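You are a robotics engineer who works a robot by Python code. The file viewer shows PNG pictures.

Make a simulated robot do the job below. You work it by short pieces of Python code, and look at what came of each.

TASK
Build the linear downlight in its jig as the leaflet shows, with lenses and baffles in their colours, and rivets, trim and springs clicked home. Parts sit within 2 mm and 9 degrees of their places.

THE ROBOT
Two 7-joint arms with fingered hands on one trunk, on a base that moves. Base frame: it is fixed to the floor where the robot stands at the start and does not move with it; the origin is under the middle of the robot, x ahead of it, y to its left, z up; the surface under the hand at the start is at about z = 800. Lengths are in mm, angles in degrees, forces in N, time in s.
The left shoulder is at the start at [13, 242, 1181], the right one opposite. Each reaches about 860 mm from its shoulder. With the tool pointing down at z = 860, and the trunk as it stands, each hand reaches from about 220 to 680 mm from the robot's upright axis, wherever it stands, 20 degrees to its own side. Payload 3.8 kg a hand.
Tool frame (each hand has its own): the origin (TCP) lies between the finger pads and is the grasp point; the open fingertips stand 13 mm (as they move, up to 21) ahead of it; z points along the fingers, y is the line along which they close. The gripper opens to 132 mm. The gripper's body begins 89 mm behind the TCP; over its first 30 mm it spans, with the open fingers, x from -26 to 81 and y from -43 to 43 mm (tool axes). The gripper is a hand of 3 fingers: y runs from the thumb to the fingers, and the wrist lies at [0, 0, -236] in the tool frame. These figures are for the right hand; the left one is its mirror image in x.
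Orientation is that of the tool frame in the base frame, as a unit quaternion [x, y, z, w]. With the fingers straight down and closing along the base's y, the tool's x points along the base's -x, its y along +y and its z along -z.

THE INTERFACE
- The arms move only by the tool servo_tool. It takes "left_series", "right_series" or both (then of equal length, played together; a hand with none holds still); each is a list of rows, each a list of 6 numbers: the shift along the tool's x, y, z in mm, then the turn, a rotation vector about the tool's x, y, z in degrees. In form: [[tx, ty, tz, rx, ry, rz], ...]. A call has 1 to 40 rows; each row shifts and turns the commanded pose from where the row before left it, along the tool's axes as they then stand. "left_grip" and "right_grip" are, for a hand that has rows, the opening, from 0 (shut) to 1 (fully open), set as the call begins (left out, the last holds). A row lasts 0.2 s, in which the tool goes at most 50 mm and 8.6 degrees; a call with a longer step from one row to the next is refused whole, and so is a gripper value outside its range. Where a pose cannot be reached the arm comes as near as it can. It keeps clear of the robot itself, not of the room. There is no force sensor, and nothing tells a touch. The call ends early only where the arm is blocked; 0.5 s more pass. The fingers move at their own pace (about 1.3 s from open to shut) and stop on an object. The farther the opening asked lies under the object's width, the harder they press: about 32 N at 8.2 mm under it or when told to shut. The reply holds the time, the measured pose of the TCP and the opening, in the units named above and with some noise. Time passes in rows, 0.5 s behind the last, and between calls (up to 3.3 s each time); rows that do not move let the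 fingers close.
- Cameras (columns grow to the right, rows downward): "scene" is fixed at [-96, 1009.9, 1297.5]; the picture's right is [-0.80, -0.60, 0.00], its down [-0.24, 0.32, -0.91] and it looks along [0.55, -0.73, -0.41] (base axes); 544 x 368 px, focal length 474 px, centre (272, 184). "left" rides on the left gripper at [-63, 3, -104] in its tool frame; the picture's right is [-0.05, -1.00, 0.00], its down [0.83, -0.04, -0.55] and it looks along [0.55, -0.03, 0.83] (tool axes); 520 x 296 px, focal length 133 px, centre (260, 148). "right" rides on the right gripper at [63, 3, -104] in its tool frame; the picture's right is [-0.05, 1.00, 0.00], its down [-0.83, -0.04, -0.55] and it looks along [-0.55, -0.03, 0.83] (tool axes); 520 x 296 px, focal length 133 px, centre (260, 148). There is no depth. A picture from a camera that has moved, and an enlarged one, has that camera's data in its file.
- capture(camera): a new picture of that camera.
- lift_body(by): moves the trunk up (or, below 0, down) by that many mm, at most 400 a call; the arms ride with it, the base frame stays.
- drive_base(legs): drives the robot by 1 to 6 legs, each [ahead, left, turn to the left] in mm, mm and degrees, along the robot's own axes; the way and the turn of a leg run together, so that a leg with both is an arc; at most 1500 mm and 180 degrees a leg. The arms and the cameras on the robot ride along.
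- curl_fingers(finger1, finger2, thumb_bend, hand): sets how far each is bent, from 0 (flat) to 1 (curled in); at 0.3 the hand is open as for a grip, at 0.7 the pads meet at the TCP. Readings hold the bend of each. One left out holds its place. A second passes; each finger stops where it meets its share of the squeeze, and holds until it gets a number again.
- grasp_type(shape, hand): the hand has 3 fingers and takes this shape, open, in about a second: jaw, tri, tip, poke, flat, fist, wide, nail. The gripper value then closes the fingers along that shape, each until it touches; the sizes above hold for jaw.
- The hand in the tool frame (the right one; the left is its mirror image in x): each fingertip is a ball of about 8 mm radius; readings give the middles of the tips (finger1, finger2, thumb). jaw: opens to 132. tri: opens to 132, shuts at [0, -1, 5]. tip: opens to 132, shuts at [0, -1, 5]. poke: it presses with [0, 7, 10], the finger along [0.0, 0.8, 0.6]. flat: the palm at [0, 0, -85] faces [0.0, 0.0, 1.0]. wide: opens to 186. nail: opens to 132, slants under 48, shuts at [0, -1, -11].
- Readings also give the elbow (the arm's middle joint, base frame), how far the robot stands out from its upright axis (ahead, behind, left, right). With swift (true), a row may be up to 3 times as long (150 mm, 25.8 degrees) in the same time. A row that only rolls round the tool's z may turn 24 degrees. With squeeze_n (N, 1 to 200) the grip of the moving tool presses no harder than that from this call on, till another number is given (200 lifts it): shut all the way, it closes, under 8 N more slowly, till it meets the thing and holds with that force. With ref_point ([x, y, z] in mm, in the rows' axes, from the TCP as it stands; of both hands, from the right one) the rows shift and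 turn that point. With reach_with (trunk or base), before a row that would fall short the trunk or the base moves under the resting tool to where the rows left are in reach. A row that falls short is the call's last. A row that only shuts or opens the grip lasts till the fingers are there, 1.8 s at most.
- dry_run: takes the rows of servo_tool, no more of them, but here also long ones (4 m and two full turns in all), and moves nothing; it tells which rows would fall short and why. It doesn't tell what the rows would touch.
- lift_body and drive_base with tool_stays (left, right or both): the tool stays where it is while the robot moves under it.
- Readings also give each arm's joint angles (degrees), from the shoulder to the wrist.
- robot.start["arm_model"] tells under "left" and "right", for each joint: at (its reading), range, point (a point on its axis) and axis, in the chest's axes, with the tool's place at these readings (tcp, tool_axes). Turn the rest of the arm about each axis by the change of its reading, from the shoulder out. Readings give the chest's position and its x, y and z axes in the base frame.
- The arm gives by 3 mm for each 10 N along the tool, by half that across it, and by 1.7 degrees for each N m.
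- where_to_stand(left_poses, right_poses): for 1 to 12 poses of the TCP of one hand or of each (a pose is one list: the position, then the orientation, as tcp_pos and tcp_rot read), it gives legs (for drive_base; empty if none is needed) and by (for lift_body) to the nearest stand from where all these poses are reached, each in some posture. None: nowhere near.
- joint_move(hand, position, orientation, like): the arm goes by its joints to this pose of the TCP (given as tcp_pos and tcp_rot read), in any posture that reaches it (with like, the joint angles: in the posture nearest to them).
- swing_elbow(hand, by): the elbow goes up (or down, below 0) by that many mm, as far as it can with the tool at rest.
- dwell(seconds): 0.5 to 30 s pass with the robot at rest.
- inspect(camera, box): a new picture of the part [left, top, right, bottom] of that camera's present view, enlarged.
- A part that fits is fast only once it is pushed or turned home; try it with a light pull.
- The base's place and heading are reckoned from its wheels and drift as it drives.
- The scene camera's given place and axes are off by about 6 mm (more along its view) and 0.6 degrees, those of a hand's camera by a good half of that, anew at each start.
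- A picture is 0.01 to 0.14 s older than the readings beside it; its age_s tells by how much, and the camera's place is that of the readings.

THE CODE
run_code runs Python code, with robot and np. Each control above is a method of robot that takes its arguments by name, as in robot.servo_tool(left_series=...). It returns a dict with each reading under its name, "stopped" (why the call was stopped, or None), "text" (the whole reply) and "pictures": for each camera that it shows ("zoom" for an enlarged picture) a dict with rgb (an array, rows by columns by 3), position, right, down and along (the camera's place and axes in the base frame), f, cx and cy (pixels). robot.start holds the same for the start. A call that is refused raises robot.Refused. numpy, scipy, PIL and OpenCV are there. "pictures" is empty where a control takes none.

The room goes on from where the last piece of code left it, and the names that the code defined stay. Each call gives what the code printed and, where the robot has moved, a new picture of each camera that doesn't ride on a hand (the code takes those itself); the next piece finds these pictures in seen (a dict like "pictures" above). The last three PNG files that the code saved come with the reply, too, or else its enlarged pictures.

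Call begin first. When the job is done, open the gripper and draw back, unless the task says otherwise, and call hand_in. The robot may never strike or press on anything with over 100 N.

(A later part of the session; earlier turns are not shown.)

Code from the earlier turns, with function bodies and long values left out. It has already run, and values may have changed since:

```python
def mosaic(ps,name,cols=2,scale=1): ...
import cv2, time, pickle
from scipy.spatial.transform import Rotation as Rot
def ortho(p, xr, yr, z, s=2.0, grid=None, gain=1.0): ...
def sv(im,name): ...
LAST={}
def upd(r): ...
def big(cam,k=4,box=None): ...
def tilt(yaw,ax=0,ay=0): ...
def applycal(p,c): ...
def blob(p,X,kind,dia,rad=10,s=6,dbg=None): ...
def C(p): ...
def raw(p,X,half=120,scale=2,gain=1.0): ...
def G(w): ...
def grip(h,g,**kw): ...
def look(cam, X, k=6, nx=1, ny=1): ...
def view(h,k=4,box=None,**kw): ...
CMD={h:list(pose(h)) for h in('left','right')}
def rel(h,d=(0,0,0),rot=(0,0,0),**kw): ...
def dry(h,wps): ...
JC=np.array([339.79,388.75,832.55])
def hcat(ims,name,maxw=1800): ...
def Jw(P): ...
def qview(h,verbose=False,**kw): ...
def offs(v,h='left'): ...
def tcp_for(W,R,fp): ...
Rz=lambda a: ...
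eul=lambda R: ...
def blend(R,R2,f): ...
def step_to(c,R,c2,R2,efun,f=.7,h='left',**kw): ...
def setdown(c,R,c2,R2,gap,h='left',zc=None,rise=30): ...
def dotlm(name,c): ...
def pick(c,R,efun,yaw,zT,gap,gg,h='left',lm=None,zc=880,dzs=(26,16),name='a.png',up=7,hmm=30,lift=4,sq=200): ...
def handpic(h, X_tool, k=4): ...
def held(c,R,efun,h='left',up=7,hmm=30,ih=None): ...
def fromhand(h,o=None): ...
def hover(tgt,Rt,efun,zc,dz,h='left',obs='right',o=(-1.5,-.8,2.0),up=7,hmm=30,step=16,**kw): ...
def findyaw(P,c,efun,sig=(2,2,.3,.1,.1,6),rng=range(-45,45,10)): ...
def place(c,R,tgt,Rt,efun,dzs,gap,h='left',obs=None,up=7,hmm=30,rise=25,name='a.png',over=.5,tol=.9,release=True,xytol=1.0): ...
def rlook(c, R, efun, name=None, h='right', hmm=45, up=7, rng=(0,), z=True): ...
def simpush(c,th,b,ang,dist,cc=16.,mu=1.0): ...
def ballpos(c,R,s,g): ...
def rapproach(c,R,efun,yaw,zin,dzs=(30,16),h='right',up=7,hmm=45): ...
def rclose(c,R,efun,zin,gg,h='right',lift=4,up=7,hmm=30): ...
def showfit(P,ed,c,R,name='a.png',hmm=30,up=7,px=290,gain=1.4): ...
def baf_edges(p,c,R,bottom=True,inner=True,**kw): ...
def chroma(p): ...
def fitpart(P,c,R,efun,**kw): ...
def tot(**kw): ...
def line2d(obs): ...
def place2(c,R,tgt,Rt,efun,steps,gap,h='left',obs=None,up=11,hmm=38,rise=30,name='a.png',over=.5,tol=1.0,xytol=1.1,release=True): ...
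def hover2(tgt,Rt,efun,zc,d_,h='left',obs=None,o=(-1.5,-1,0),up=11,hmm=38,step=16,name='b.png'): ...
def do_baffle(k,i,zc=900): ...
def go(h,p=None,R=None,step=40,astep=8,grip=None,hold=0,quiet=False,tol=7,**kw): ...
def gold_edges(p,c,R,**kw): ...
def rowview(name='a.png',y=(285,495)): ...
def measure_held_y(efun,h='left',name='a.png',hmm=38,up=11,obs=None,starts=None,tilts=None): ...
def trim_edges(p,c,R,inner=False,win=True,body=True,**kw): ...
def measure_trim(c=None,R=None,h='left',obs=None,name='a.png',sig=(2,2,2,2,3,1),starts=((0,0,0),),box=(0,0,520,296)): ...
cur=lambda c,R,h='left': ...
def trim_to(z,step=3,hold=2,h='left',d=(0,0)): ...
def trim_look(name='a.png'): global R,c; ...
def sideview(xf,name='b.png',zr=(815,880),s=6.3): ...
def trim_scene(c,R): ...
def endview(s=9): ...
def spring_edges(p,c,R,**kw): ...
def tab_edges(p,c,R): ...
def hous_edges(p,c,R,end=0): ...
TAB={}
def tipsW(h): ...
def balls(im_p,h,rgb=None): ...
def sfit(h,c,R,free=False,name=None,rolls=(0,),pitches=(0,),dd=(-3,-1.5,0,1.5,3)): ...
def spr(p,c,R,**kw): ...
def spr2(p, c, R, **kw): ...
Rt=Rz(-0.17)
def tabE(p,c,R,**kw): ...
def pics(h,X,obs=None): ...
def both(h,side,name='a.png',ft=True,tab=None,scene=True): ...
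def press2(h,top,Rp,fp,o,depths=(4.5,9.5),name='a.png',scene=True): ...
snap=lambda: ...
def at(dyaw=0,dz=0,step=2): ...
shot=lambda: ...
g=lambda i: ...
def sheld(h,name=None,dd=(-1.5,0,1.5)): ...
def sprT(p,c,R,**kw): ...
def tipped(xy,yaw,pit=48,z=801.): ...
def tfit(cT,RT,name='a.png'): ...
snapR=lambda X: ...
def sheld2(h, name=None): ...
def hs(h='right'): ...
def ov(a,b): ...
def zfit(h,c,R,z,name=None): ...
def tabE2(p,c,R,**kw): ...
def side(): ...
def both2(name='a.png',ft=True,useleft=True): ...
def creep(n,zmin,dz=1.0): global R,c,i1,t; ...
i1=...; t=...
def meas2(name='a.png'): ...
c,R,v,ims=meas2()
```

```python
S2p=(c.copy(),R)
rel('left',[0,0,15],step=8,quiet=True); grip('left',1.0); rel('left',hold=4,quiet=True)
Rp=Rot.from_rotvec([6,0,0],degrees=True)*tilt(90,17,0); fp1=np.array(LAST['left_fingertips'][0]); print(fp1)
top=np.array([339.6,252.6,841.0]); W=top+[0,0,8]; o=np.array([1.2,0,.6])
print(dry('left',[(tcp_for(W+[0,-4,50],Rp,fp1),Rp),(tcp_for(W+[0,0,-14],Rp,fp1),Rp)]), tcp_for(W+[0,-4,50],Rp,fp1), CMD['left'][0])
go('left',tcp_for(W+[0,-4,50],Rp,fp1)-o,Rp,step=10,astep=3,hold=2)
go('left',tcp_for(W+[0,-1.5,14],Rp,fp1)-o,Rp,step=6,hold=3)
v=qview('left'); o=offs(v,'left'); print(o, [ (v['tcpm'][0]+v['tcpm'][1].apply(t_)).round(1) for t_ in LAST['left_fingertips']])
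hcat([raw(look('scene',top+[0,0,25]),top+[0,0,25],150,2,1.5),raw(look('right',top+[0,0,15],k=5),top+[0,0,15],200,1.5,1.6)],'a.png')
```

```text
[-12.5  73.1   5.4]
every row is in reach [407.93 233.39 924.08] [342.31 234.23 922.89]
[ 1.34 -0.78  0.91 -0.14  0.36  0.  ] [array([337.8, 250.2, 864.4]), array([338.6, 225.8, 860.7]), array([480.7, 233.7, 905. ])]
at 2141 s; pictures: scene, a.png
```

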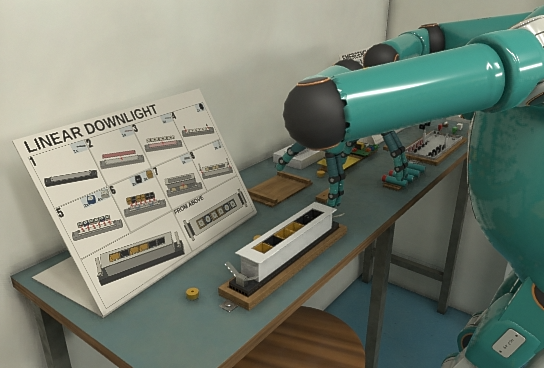

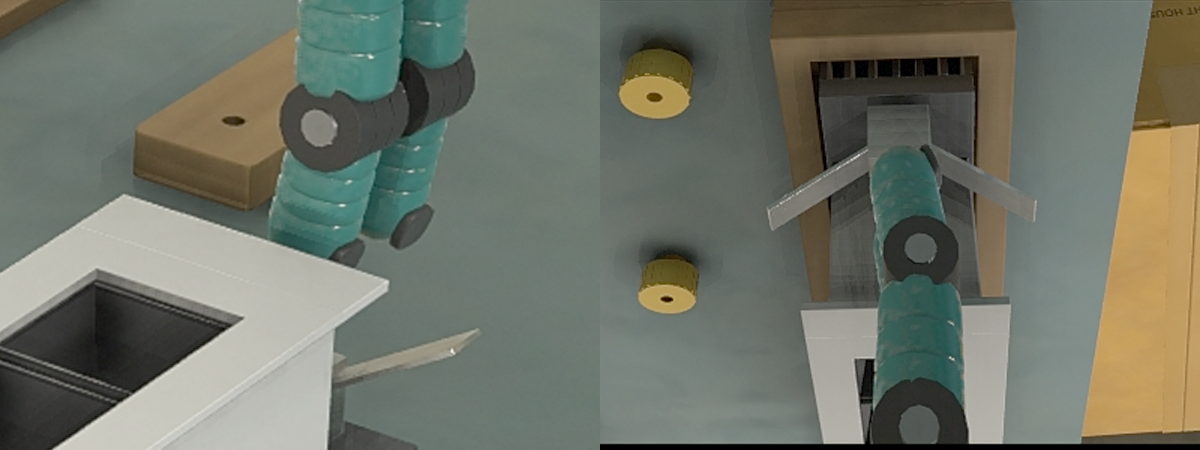

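```python
print(LAST['left_fingertips']); fp1=np.array([-12,74.6,5.]); o=o[:3]
W=top+[0,-.3,7.7]; E=[]; snap=lambda:np.hstack([raw(look('scene',top+[0,0,20]),top+[0,0,20],110,1.6,1.5),raw(look('right',top+[0,0,8],k=6),top+[0,0,8],160,1.1,1.6)])
for dz in (8,3.5):
    go('left',tcp_for(W+[0,0,dz],Rp,fp1)-o,Rp,step=4,hold=3,quiet=True); v=qview('left'); E.append(offs(v,'left')); o=np.mean(E,0)[:3]
    print('ball',(v['tcpm'][0]+v['tcpm'][1].apply(fp1)).round(1))
ims=[snap()]
for d in (4.5,9.5):
    go('left',tcp_for(W-[0,0,d],Rp,fp1)-o,Rp,step=1.5,hold=4,quiet=True,tol=14); v=qview('left')
    print('press',d,(offs(v,'left')-np.mean(E,0)).round(1),'ball',(v['tcpm'][0]+v['tcpm'][1].apply(LAST['left_fingertips'][0])).round(1),LAST['left_fingertips'][0]); ims.append(snap())
go('left',tcp_for(W+[0,0,12],Rp,fp1)-o,Rp,step=3,hold=2,quiet=True,tol=14); ims.append(snap())
mosaic(ims,'a.png',cols=2)
```

```text
[[-12.5, 74.6, 4.2], [12.1, 74.2, 5.6], [-0.3, -74.4, 4.8]]
ball [339.  252.8 857.6]
ball [340.3 251.7 852.4]
press 4.5 [ 0.4 -0.3  4.6  0.1  0.7  0. ] ball [341.1 252.1 851. ] [-12.3, 72.8, 4.6]
press 9.5 [ 1.2 -1.2  7.   0.3  1.2 -0.3] ball [340.1 251.8 848.4] [-12.4, 74.6, 4.7]
at 2151 s; pictures: scene, a.png
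```

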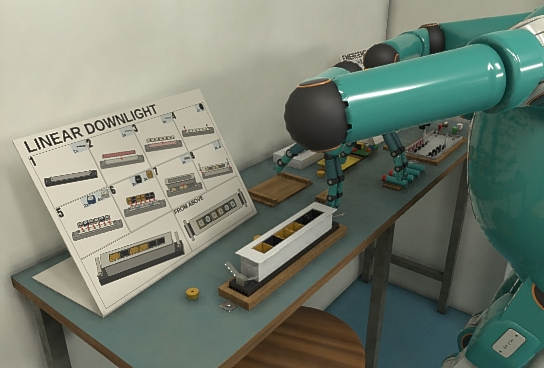

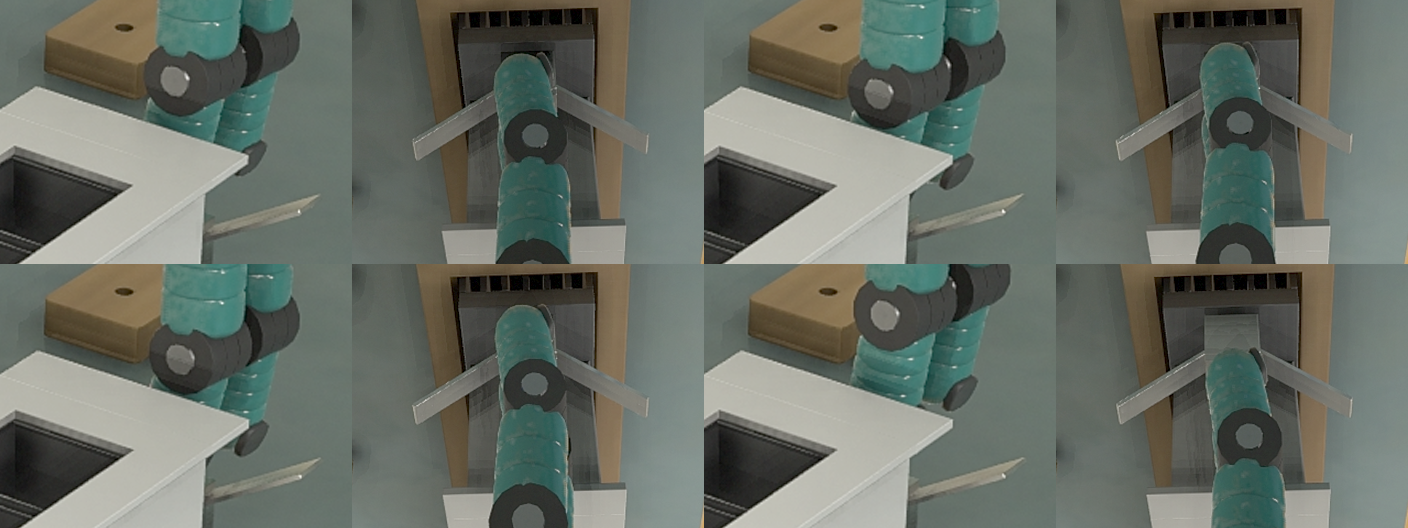

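```python
rel('left',[0,-3,45],step=6,quiet=True)
Rg=tilt(98.6,-.7,0); o=np.array([1.3,-.2,.6]); base2=np.array([339.55,252.9,826.6]); MIDL=np.array([-6.,-.6,0])
go('left',tcp_for(base2+[0,-12,82],Rg,MIDL)-o,Rg,step=10,astep=3,grip=G(78),hold=6,quiet=True)
c,R,v,ims=meas2('b.png'); base2=c.copy(); o=offs(v,'left')[:3]
go('left',tcp_for(base2+[0,0,55],Rg,MIDL)-o,Rg,step=5,hold=1,quiet=True)
go('left',tcp_for(base2+[0,0,29.2],Rg,MIDL)-o,Rg,step=3,hold=3,quiet=True)
v=qview('left'); print([(v['tcpm'][0]+v['tcpm'][1].apply(t_)-base2).round(1) for t_ in LAST['left_fingertips']])
Xr=base2+[0,0,14]; shotR=lambda:raw(look('right',Xr,k=6),Xr,200,2,1.7)
sv(shotR(),'a.png')
```

```text
spring [339.69 252.93 826.78] [ 0.9 -0.1  0.1] [262. 233.] d [-0.07  0.25  0.38] off [-0.2 -0.5  2.8]
[array([-47.9,  -0.9,  22.9]), array([-43.8, -25. ,  23.3]), array([48.3,  1.7, 23.8])]
at 2162 s; pictures: scene, b.png, a.png
```

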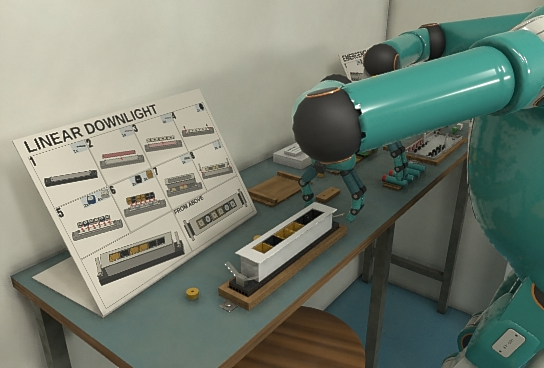

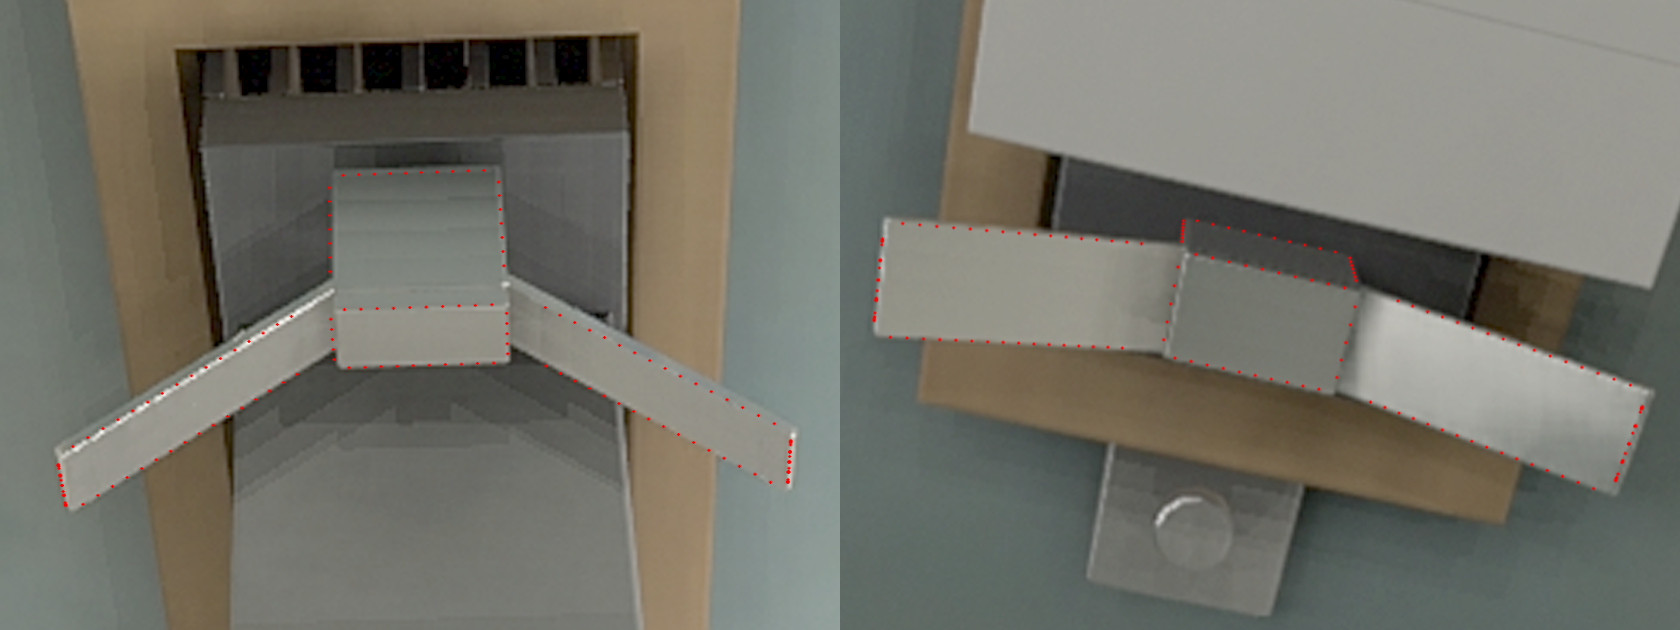

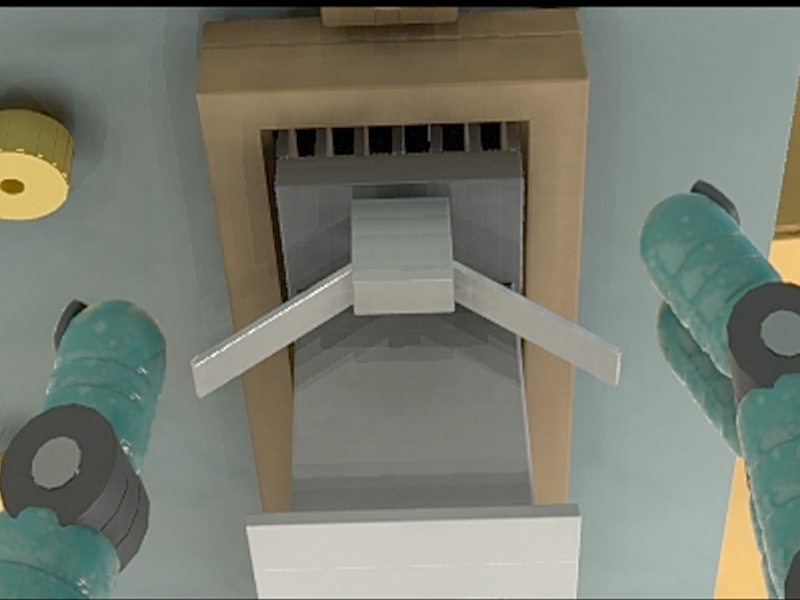

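```python
J0=shotR()
for w in (74,70,66.3,62): grip('left',G(w),squeeze_n=5); r=rel('left',hold=3,quiet=True)
print(r['left_fingertips']); J1=shotR(); z0=qview('left')['tcpm'][0][2]
rel('left',[0,0,4],step=1,hold=4,quiet=True); J2=shotR(); print('hand rose',qview('left')['tcpm'][0][2]-z0,LAST['left_fingertips'])
rel('left',[0,0,-3.5],step=1,hold=2,quiet=True)
grip('left',G(80),squeeze_n=200); rel('left',hold=4,quiet=True); J3=shotR()
mosaic([J1,J2,ov(J1,J2),ov(J0,J3)],'a.png',cols=2)
```

```text
[[-12.2, 39.0, 5.1], [12.4, 38.8, 4.9], [0.2, -40.8, 3.7]]
hand rose 3.318345727941164 [[-12.9, 39.5, 4.9], [12.4, 38.8, 4.9], [-0.3, -41.0, 3.9]]
at 2175 s; pictures: scene, a.png
```

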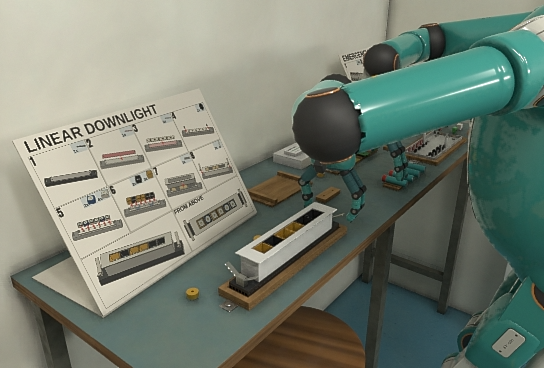

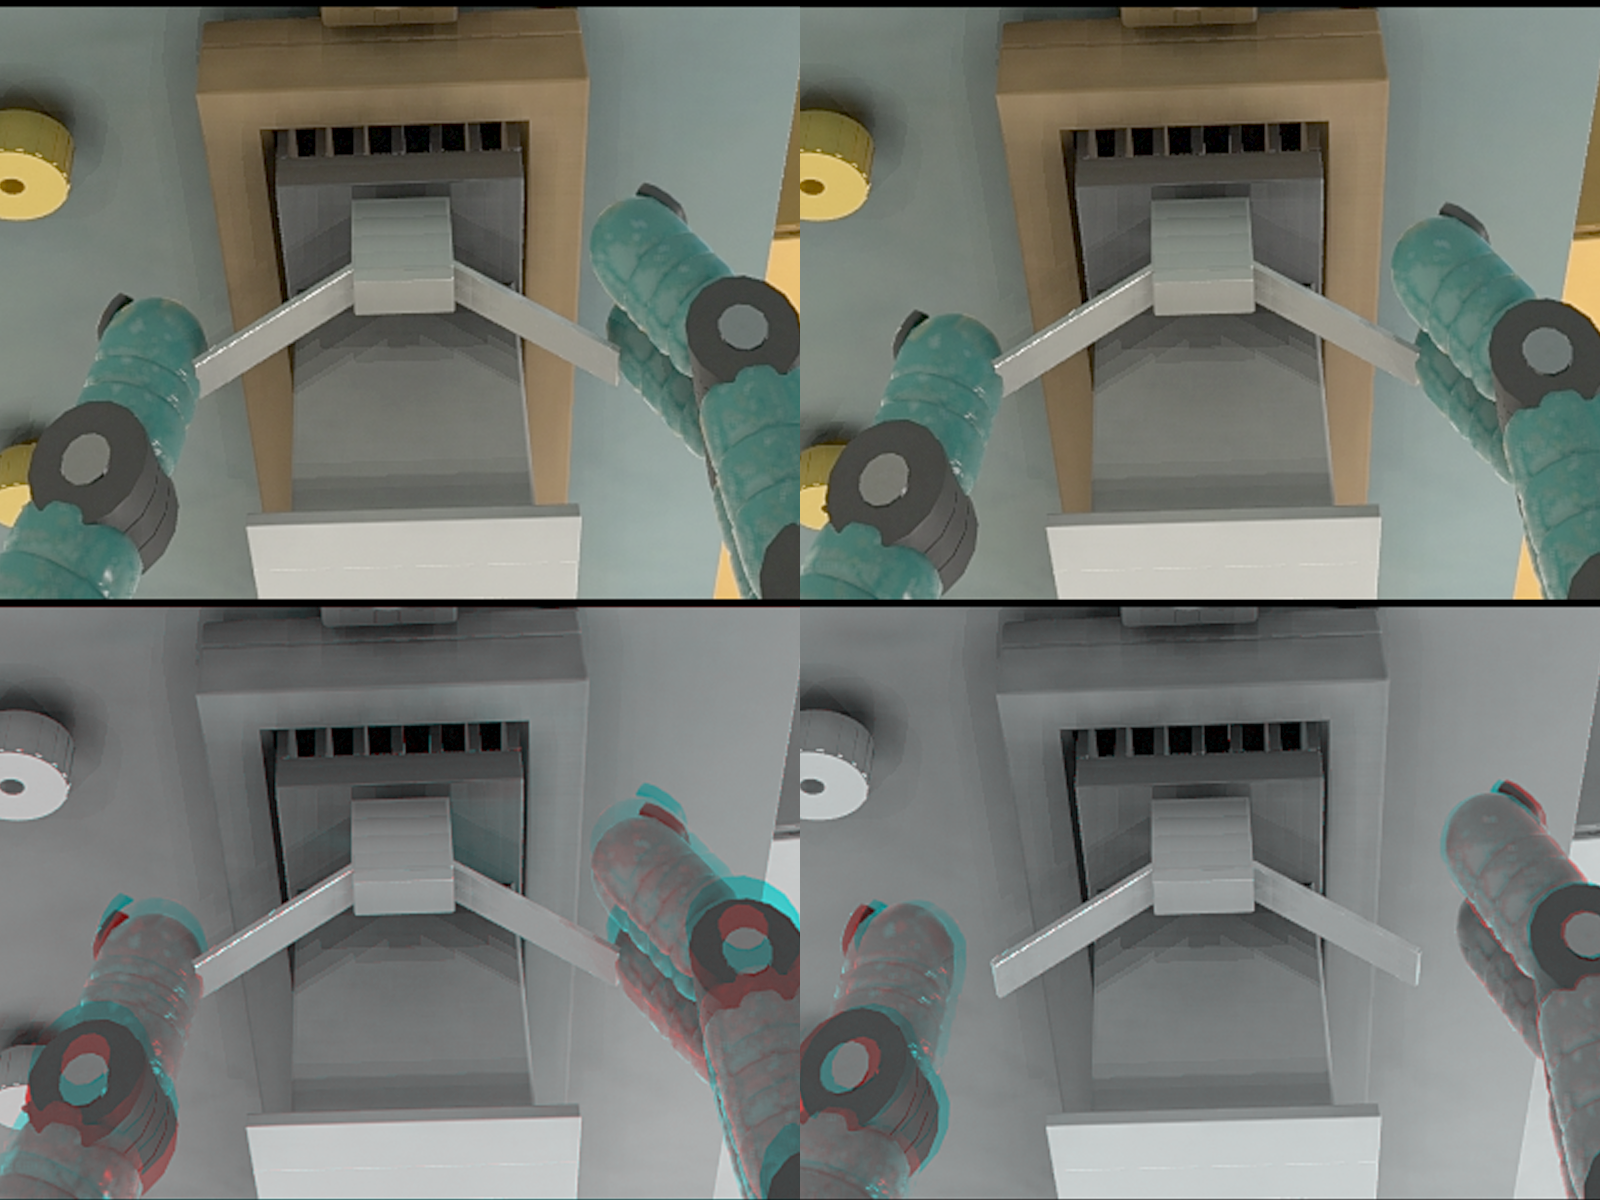

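```python
rel('left',[0,-3,0],step=2,quiet=True); rel('left',[0,-5,65],step=5,quiet=True)
go('right',(345,-20,960),tilt(90),step=15,quiet=True)
go('left',(342,262,945),tilt(90),step=12,astep=3,grip=1.0,hold=4,quiet=True)
ims=[];VV=[]
for y in (262,326,390,454):
    go('left',(342,y,945),tilt(90),step=15,hold=2,quiet=True)
    vv=view('left',4,[0,0,520,222],verbose=False,sig=(1.2,.12)); VV.append(vv)
    ims.append(ortho(vv,(300,380),(235,545),850,5.2,None,1.7))
sv(np.vstack(ims),'a.png')
go('left',(330,440,1000),tilt(90),step=15,hold=2,quiet=True)
sv(C(big('scene',5,[10,85,330,325]))['rgb'],'b.png')
```

```text
at 2191 s; pictures: scene, a.png, b.png
```

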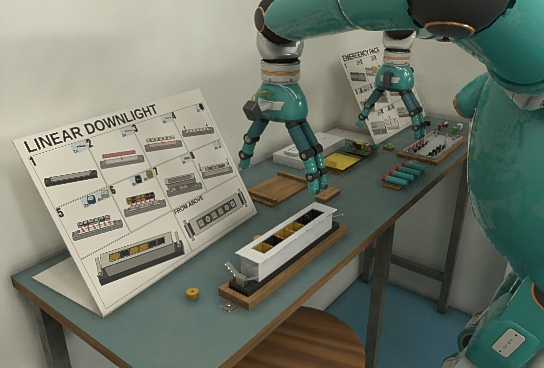

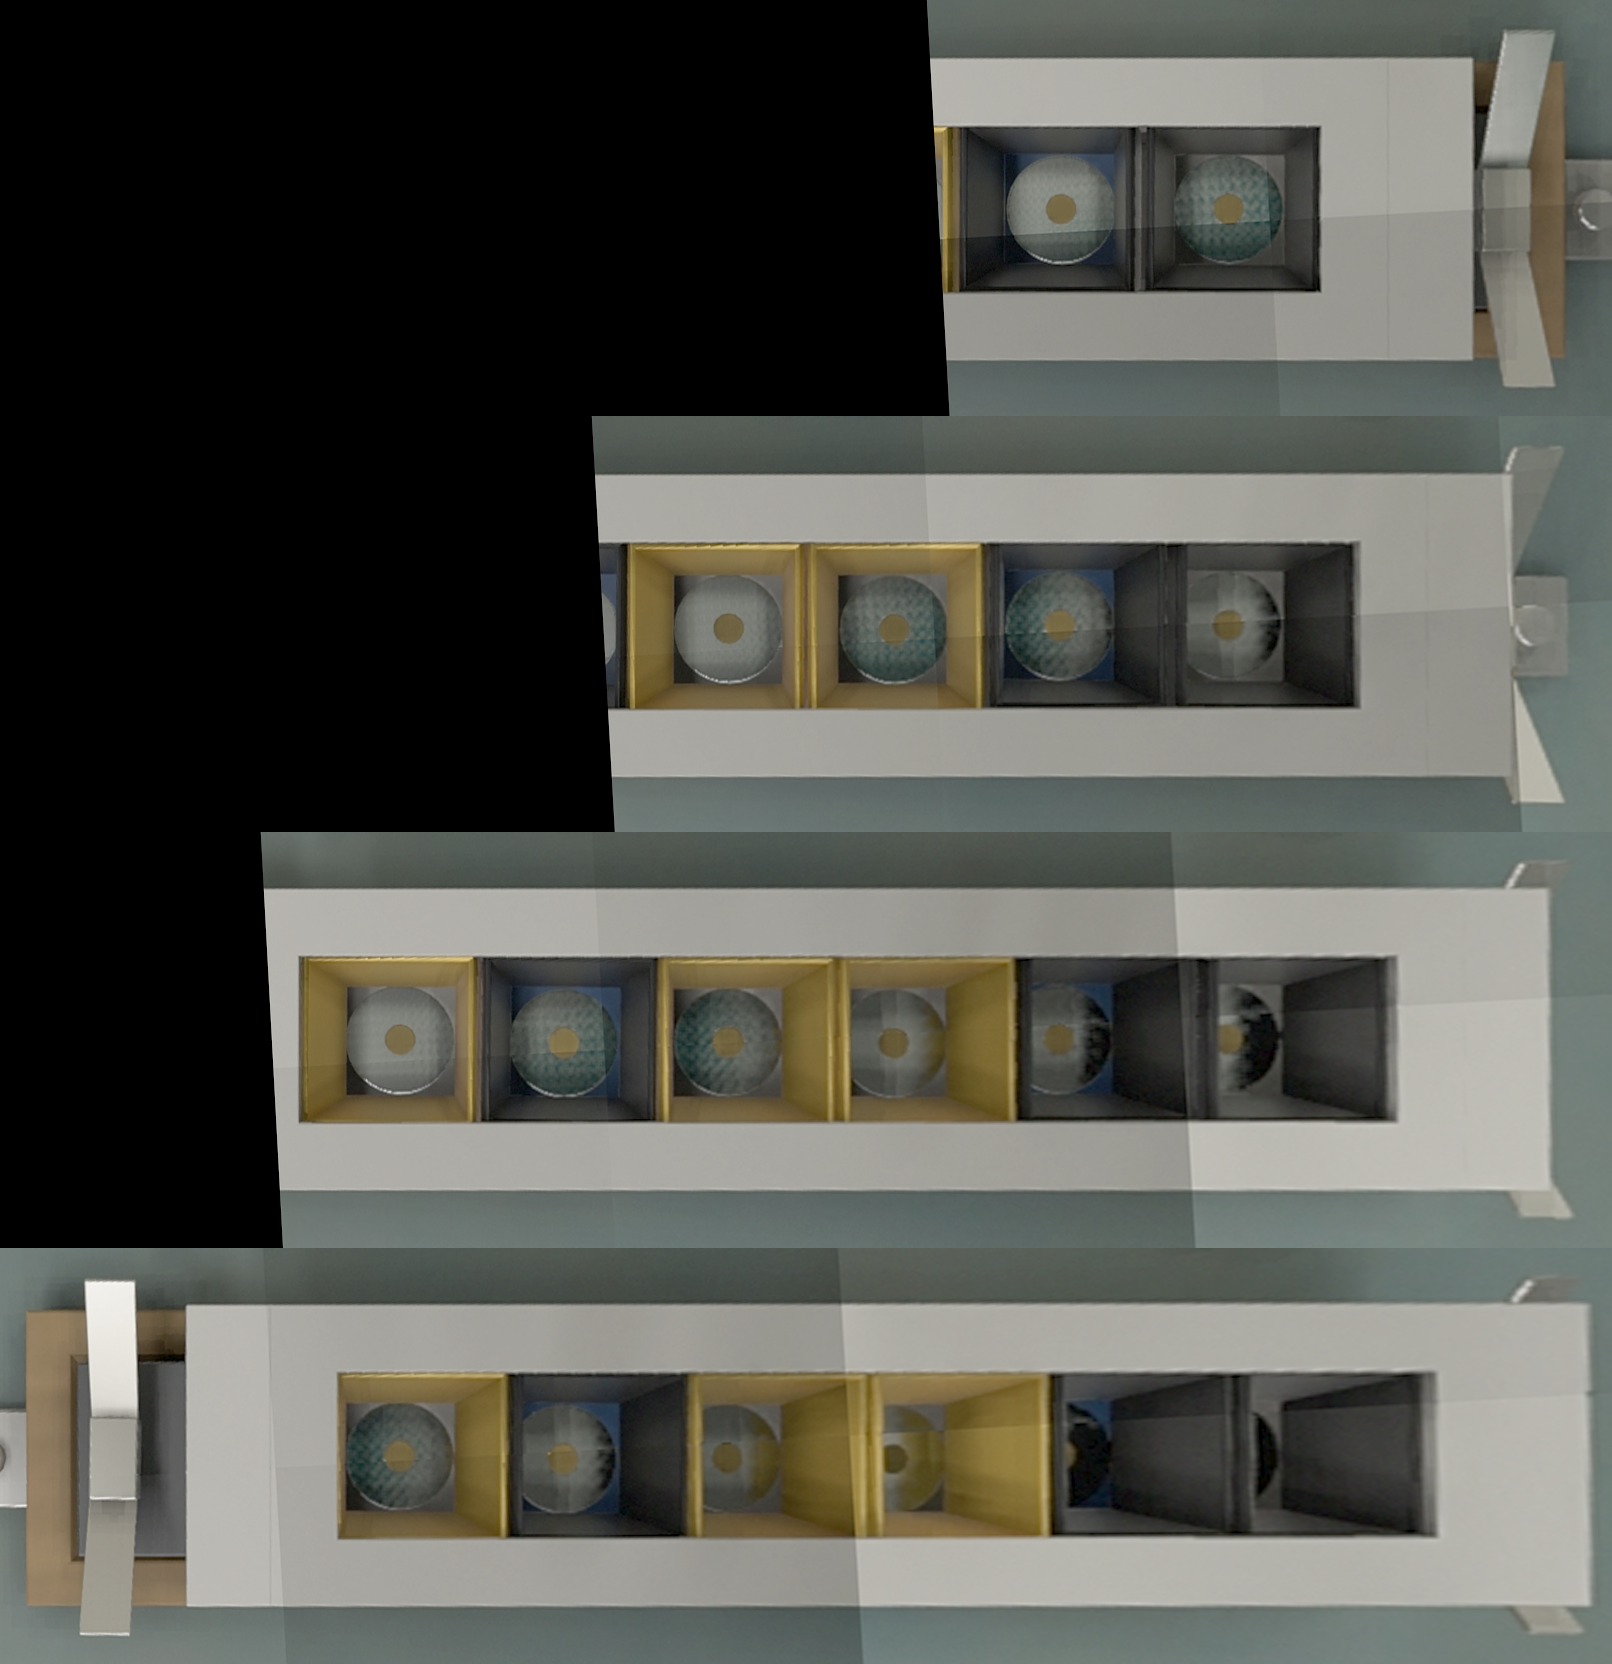

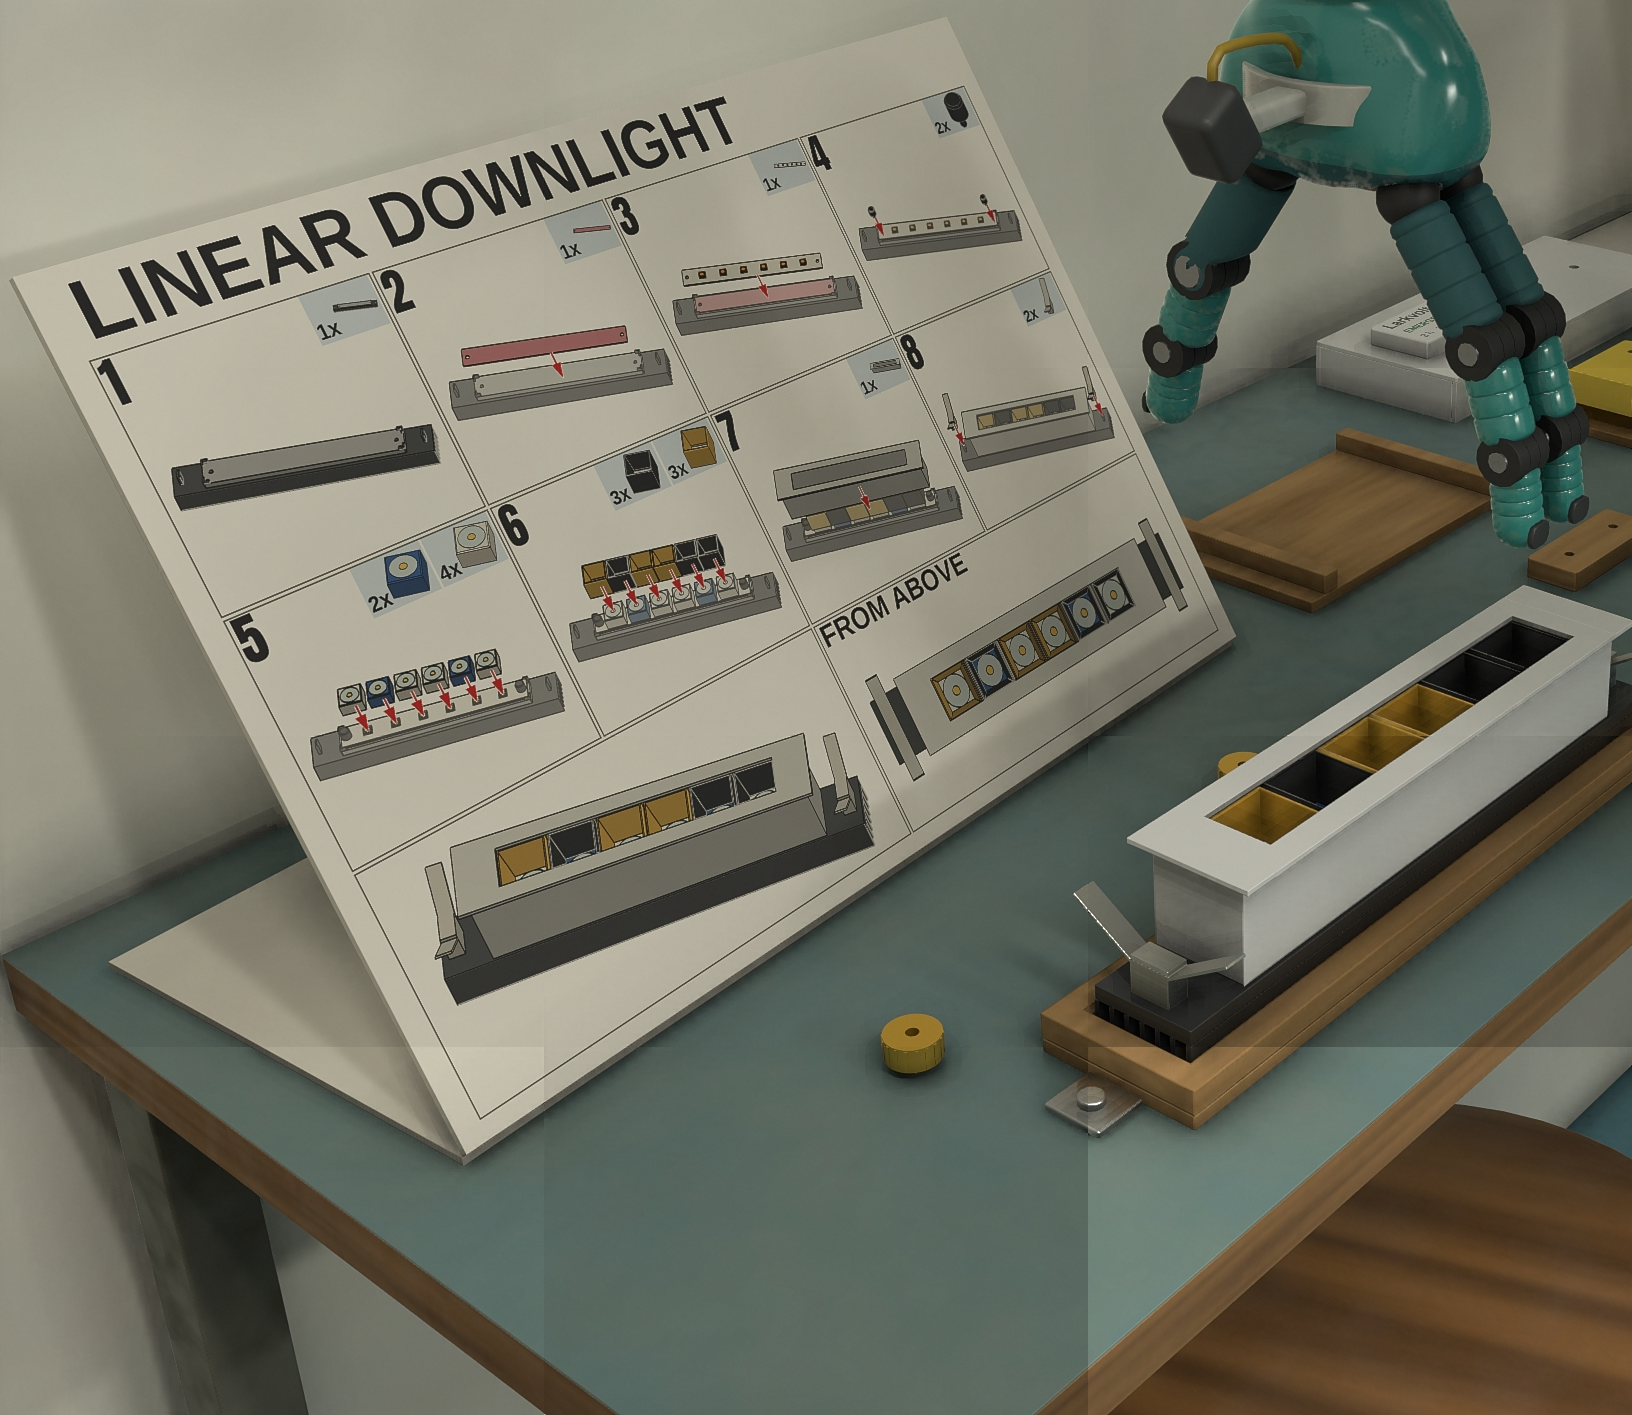

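```python
mid=(np.array([339.4,523.85])+base2[:2])/2; print('housing centre',mid.round(2),'jig centre',JC)
for i,(vi,y) in enumerate(zip((2,2,1,1,0,0),(80,48,16,-16,-48,-80))):
    X=np.array([mid[0],mid[1]+y,849.4]); b=blob(VV[vi],X,'orange',6,7); print('lens',i,None if b is None else (b[1]-X)[:2].round(2))
go('left',(300,430,1040),tilt(90),step=15,grip=1.0,hold=2,quiet=True)
go('right',(330,-150,1040),tilt(60),step=15,astep=4,grip=1.0,hold=2,quiet=True)
upd(robot.dwell(seconds=3)); print(LAST['left_finger_gap'],LAST['right_finger_gap'])
now=big('scene',6,[280,105,475,215]); sv(now['rgb'],'a.png')
s0=robot.start['pictures']['scene']['rgb']; s1=robot.capture(camera='scene')['pictures']['scene']['rgb']
sv(np.vstack([cv2.resize(np.asarray(s).astype(np.uint8)[105:215,280:475],None,fx=5,fy=5,interpolation=cv2.INTER_CUBIC) for s in (s0,s1)]),'b.png')
sv(C(big('scene',6,[200,190,360,320]))['rgb'],'c.png')
```

```text
housing centre [339.54 388.39] jig centre [340.06 389.02 832.55]
lens 0 [ 0.51 -0.29]
lens 1 [-0.1   0.11]
lens 2 [-0.44  0.54]
lens 3 [-0.62  0.61]
lens 4 [0.22 0.62]
lens 5 [0.25 0.28]
131.0 131.1
at 2198 s; pictures: scene, a.png, b.png, c.png
```

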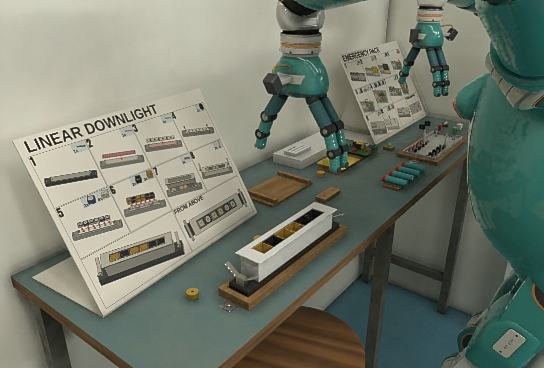

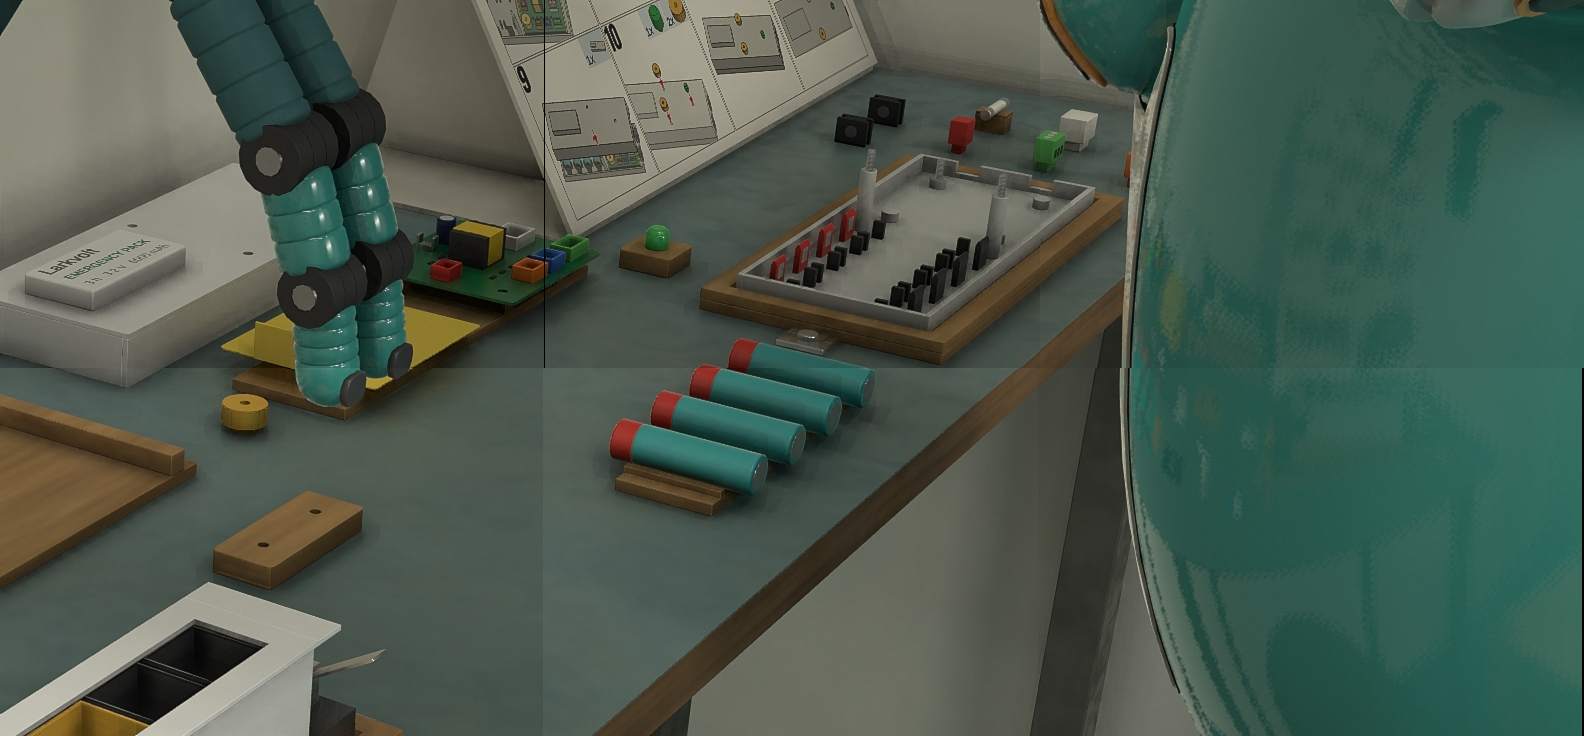

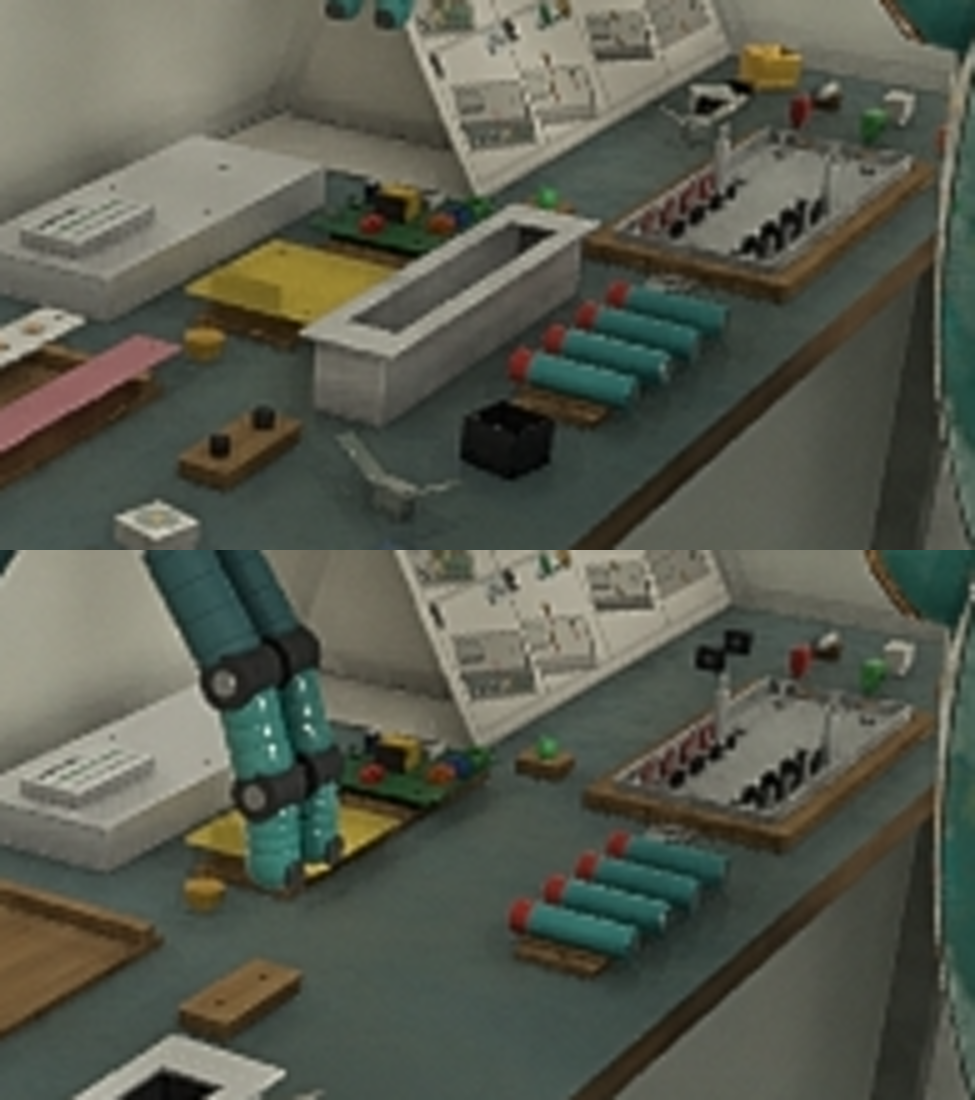

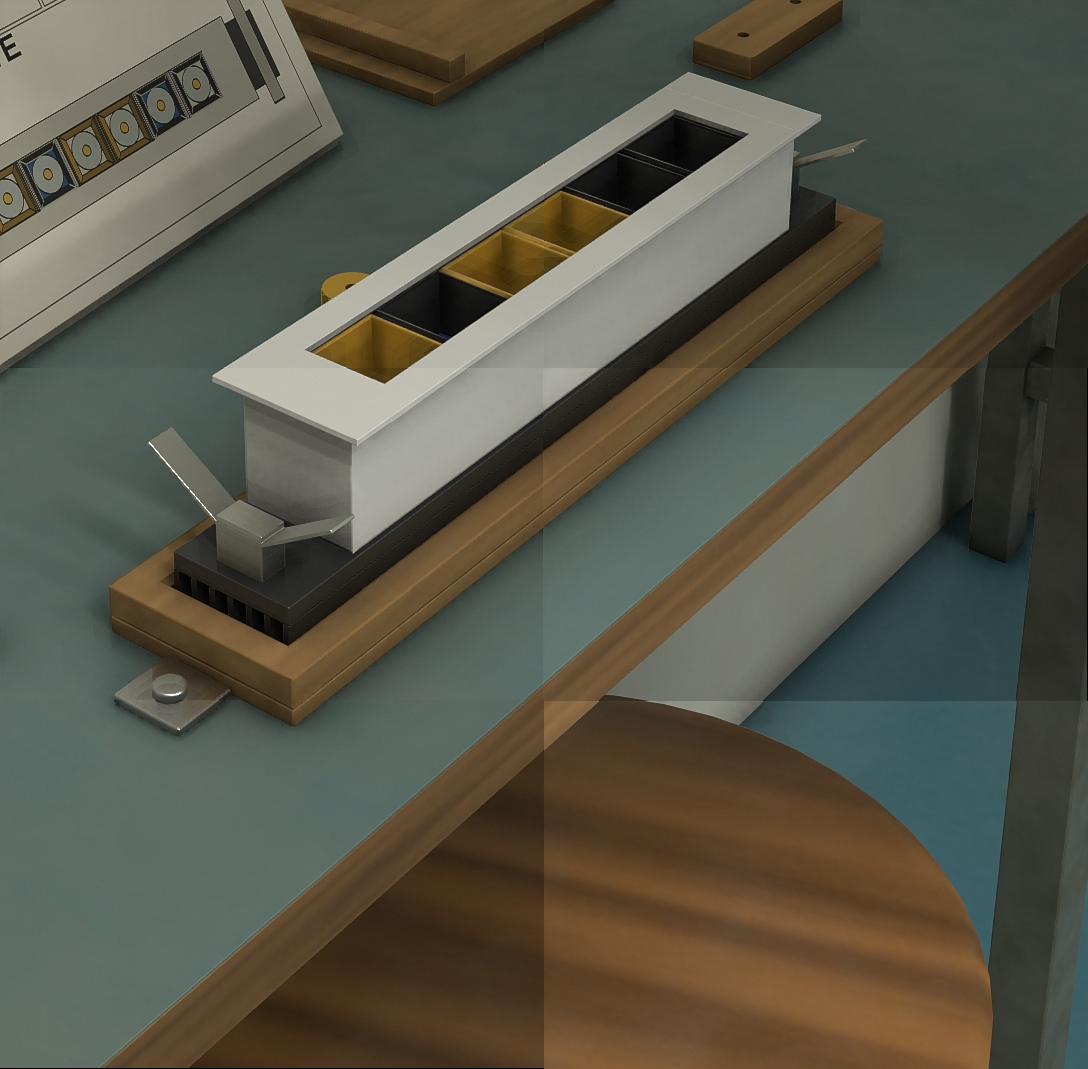

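Request:
hand_in()

```text
Handed in.
```

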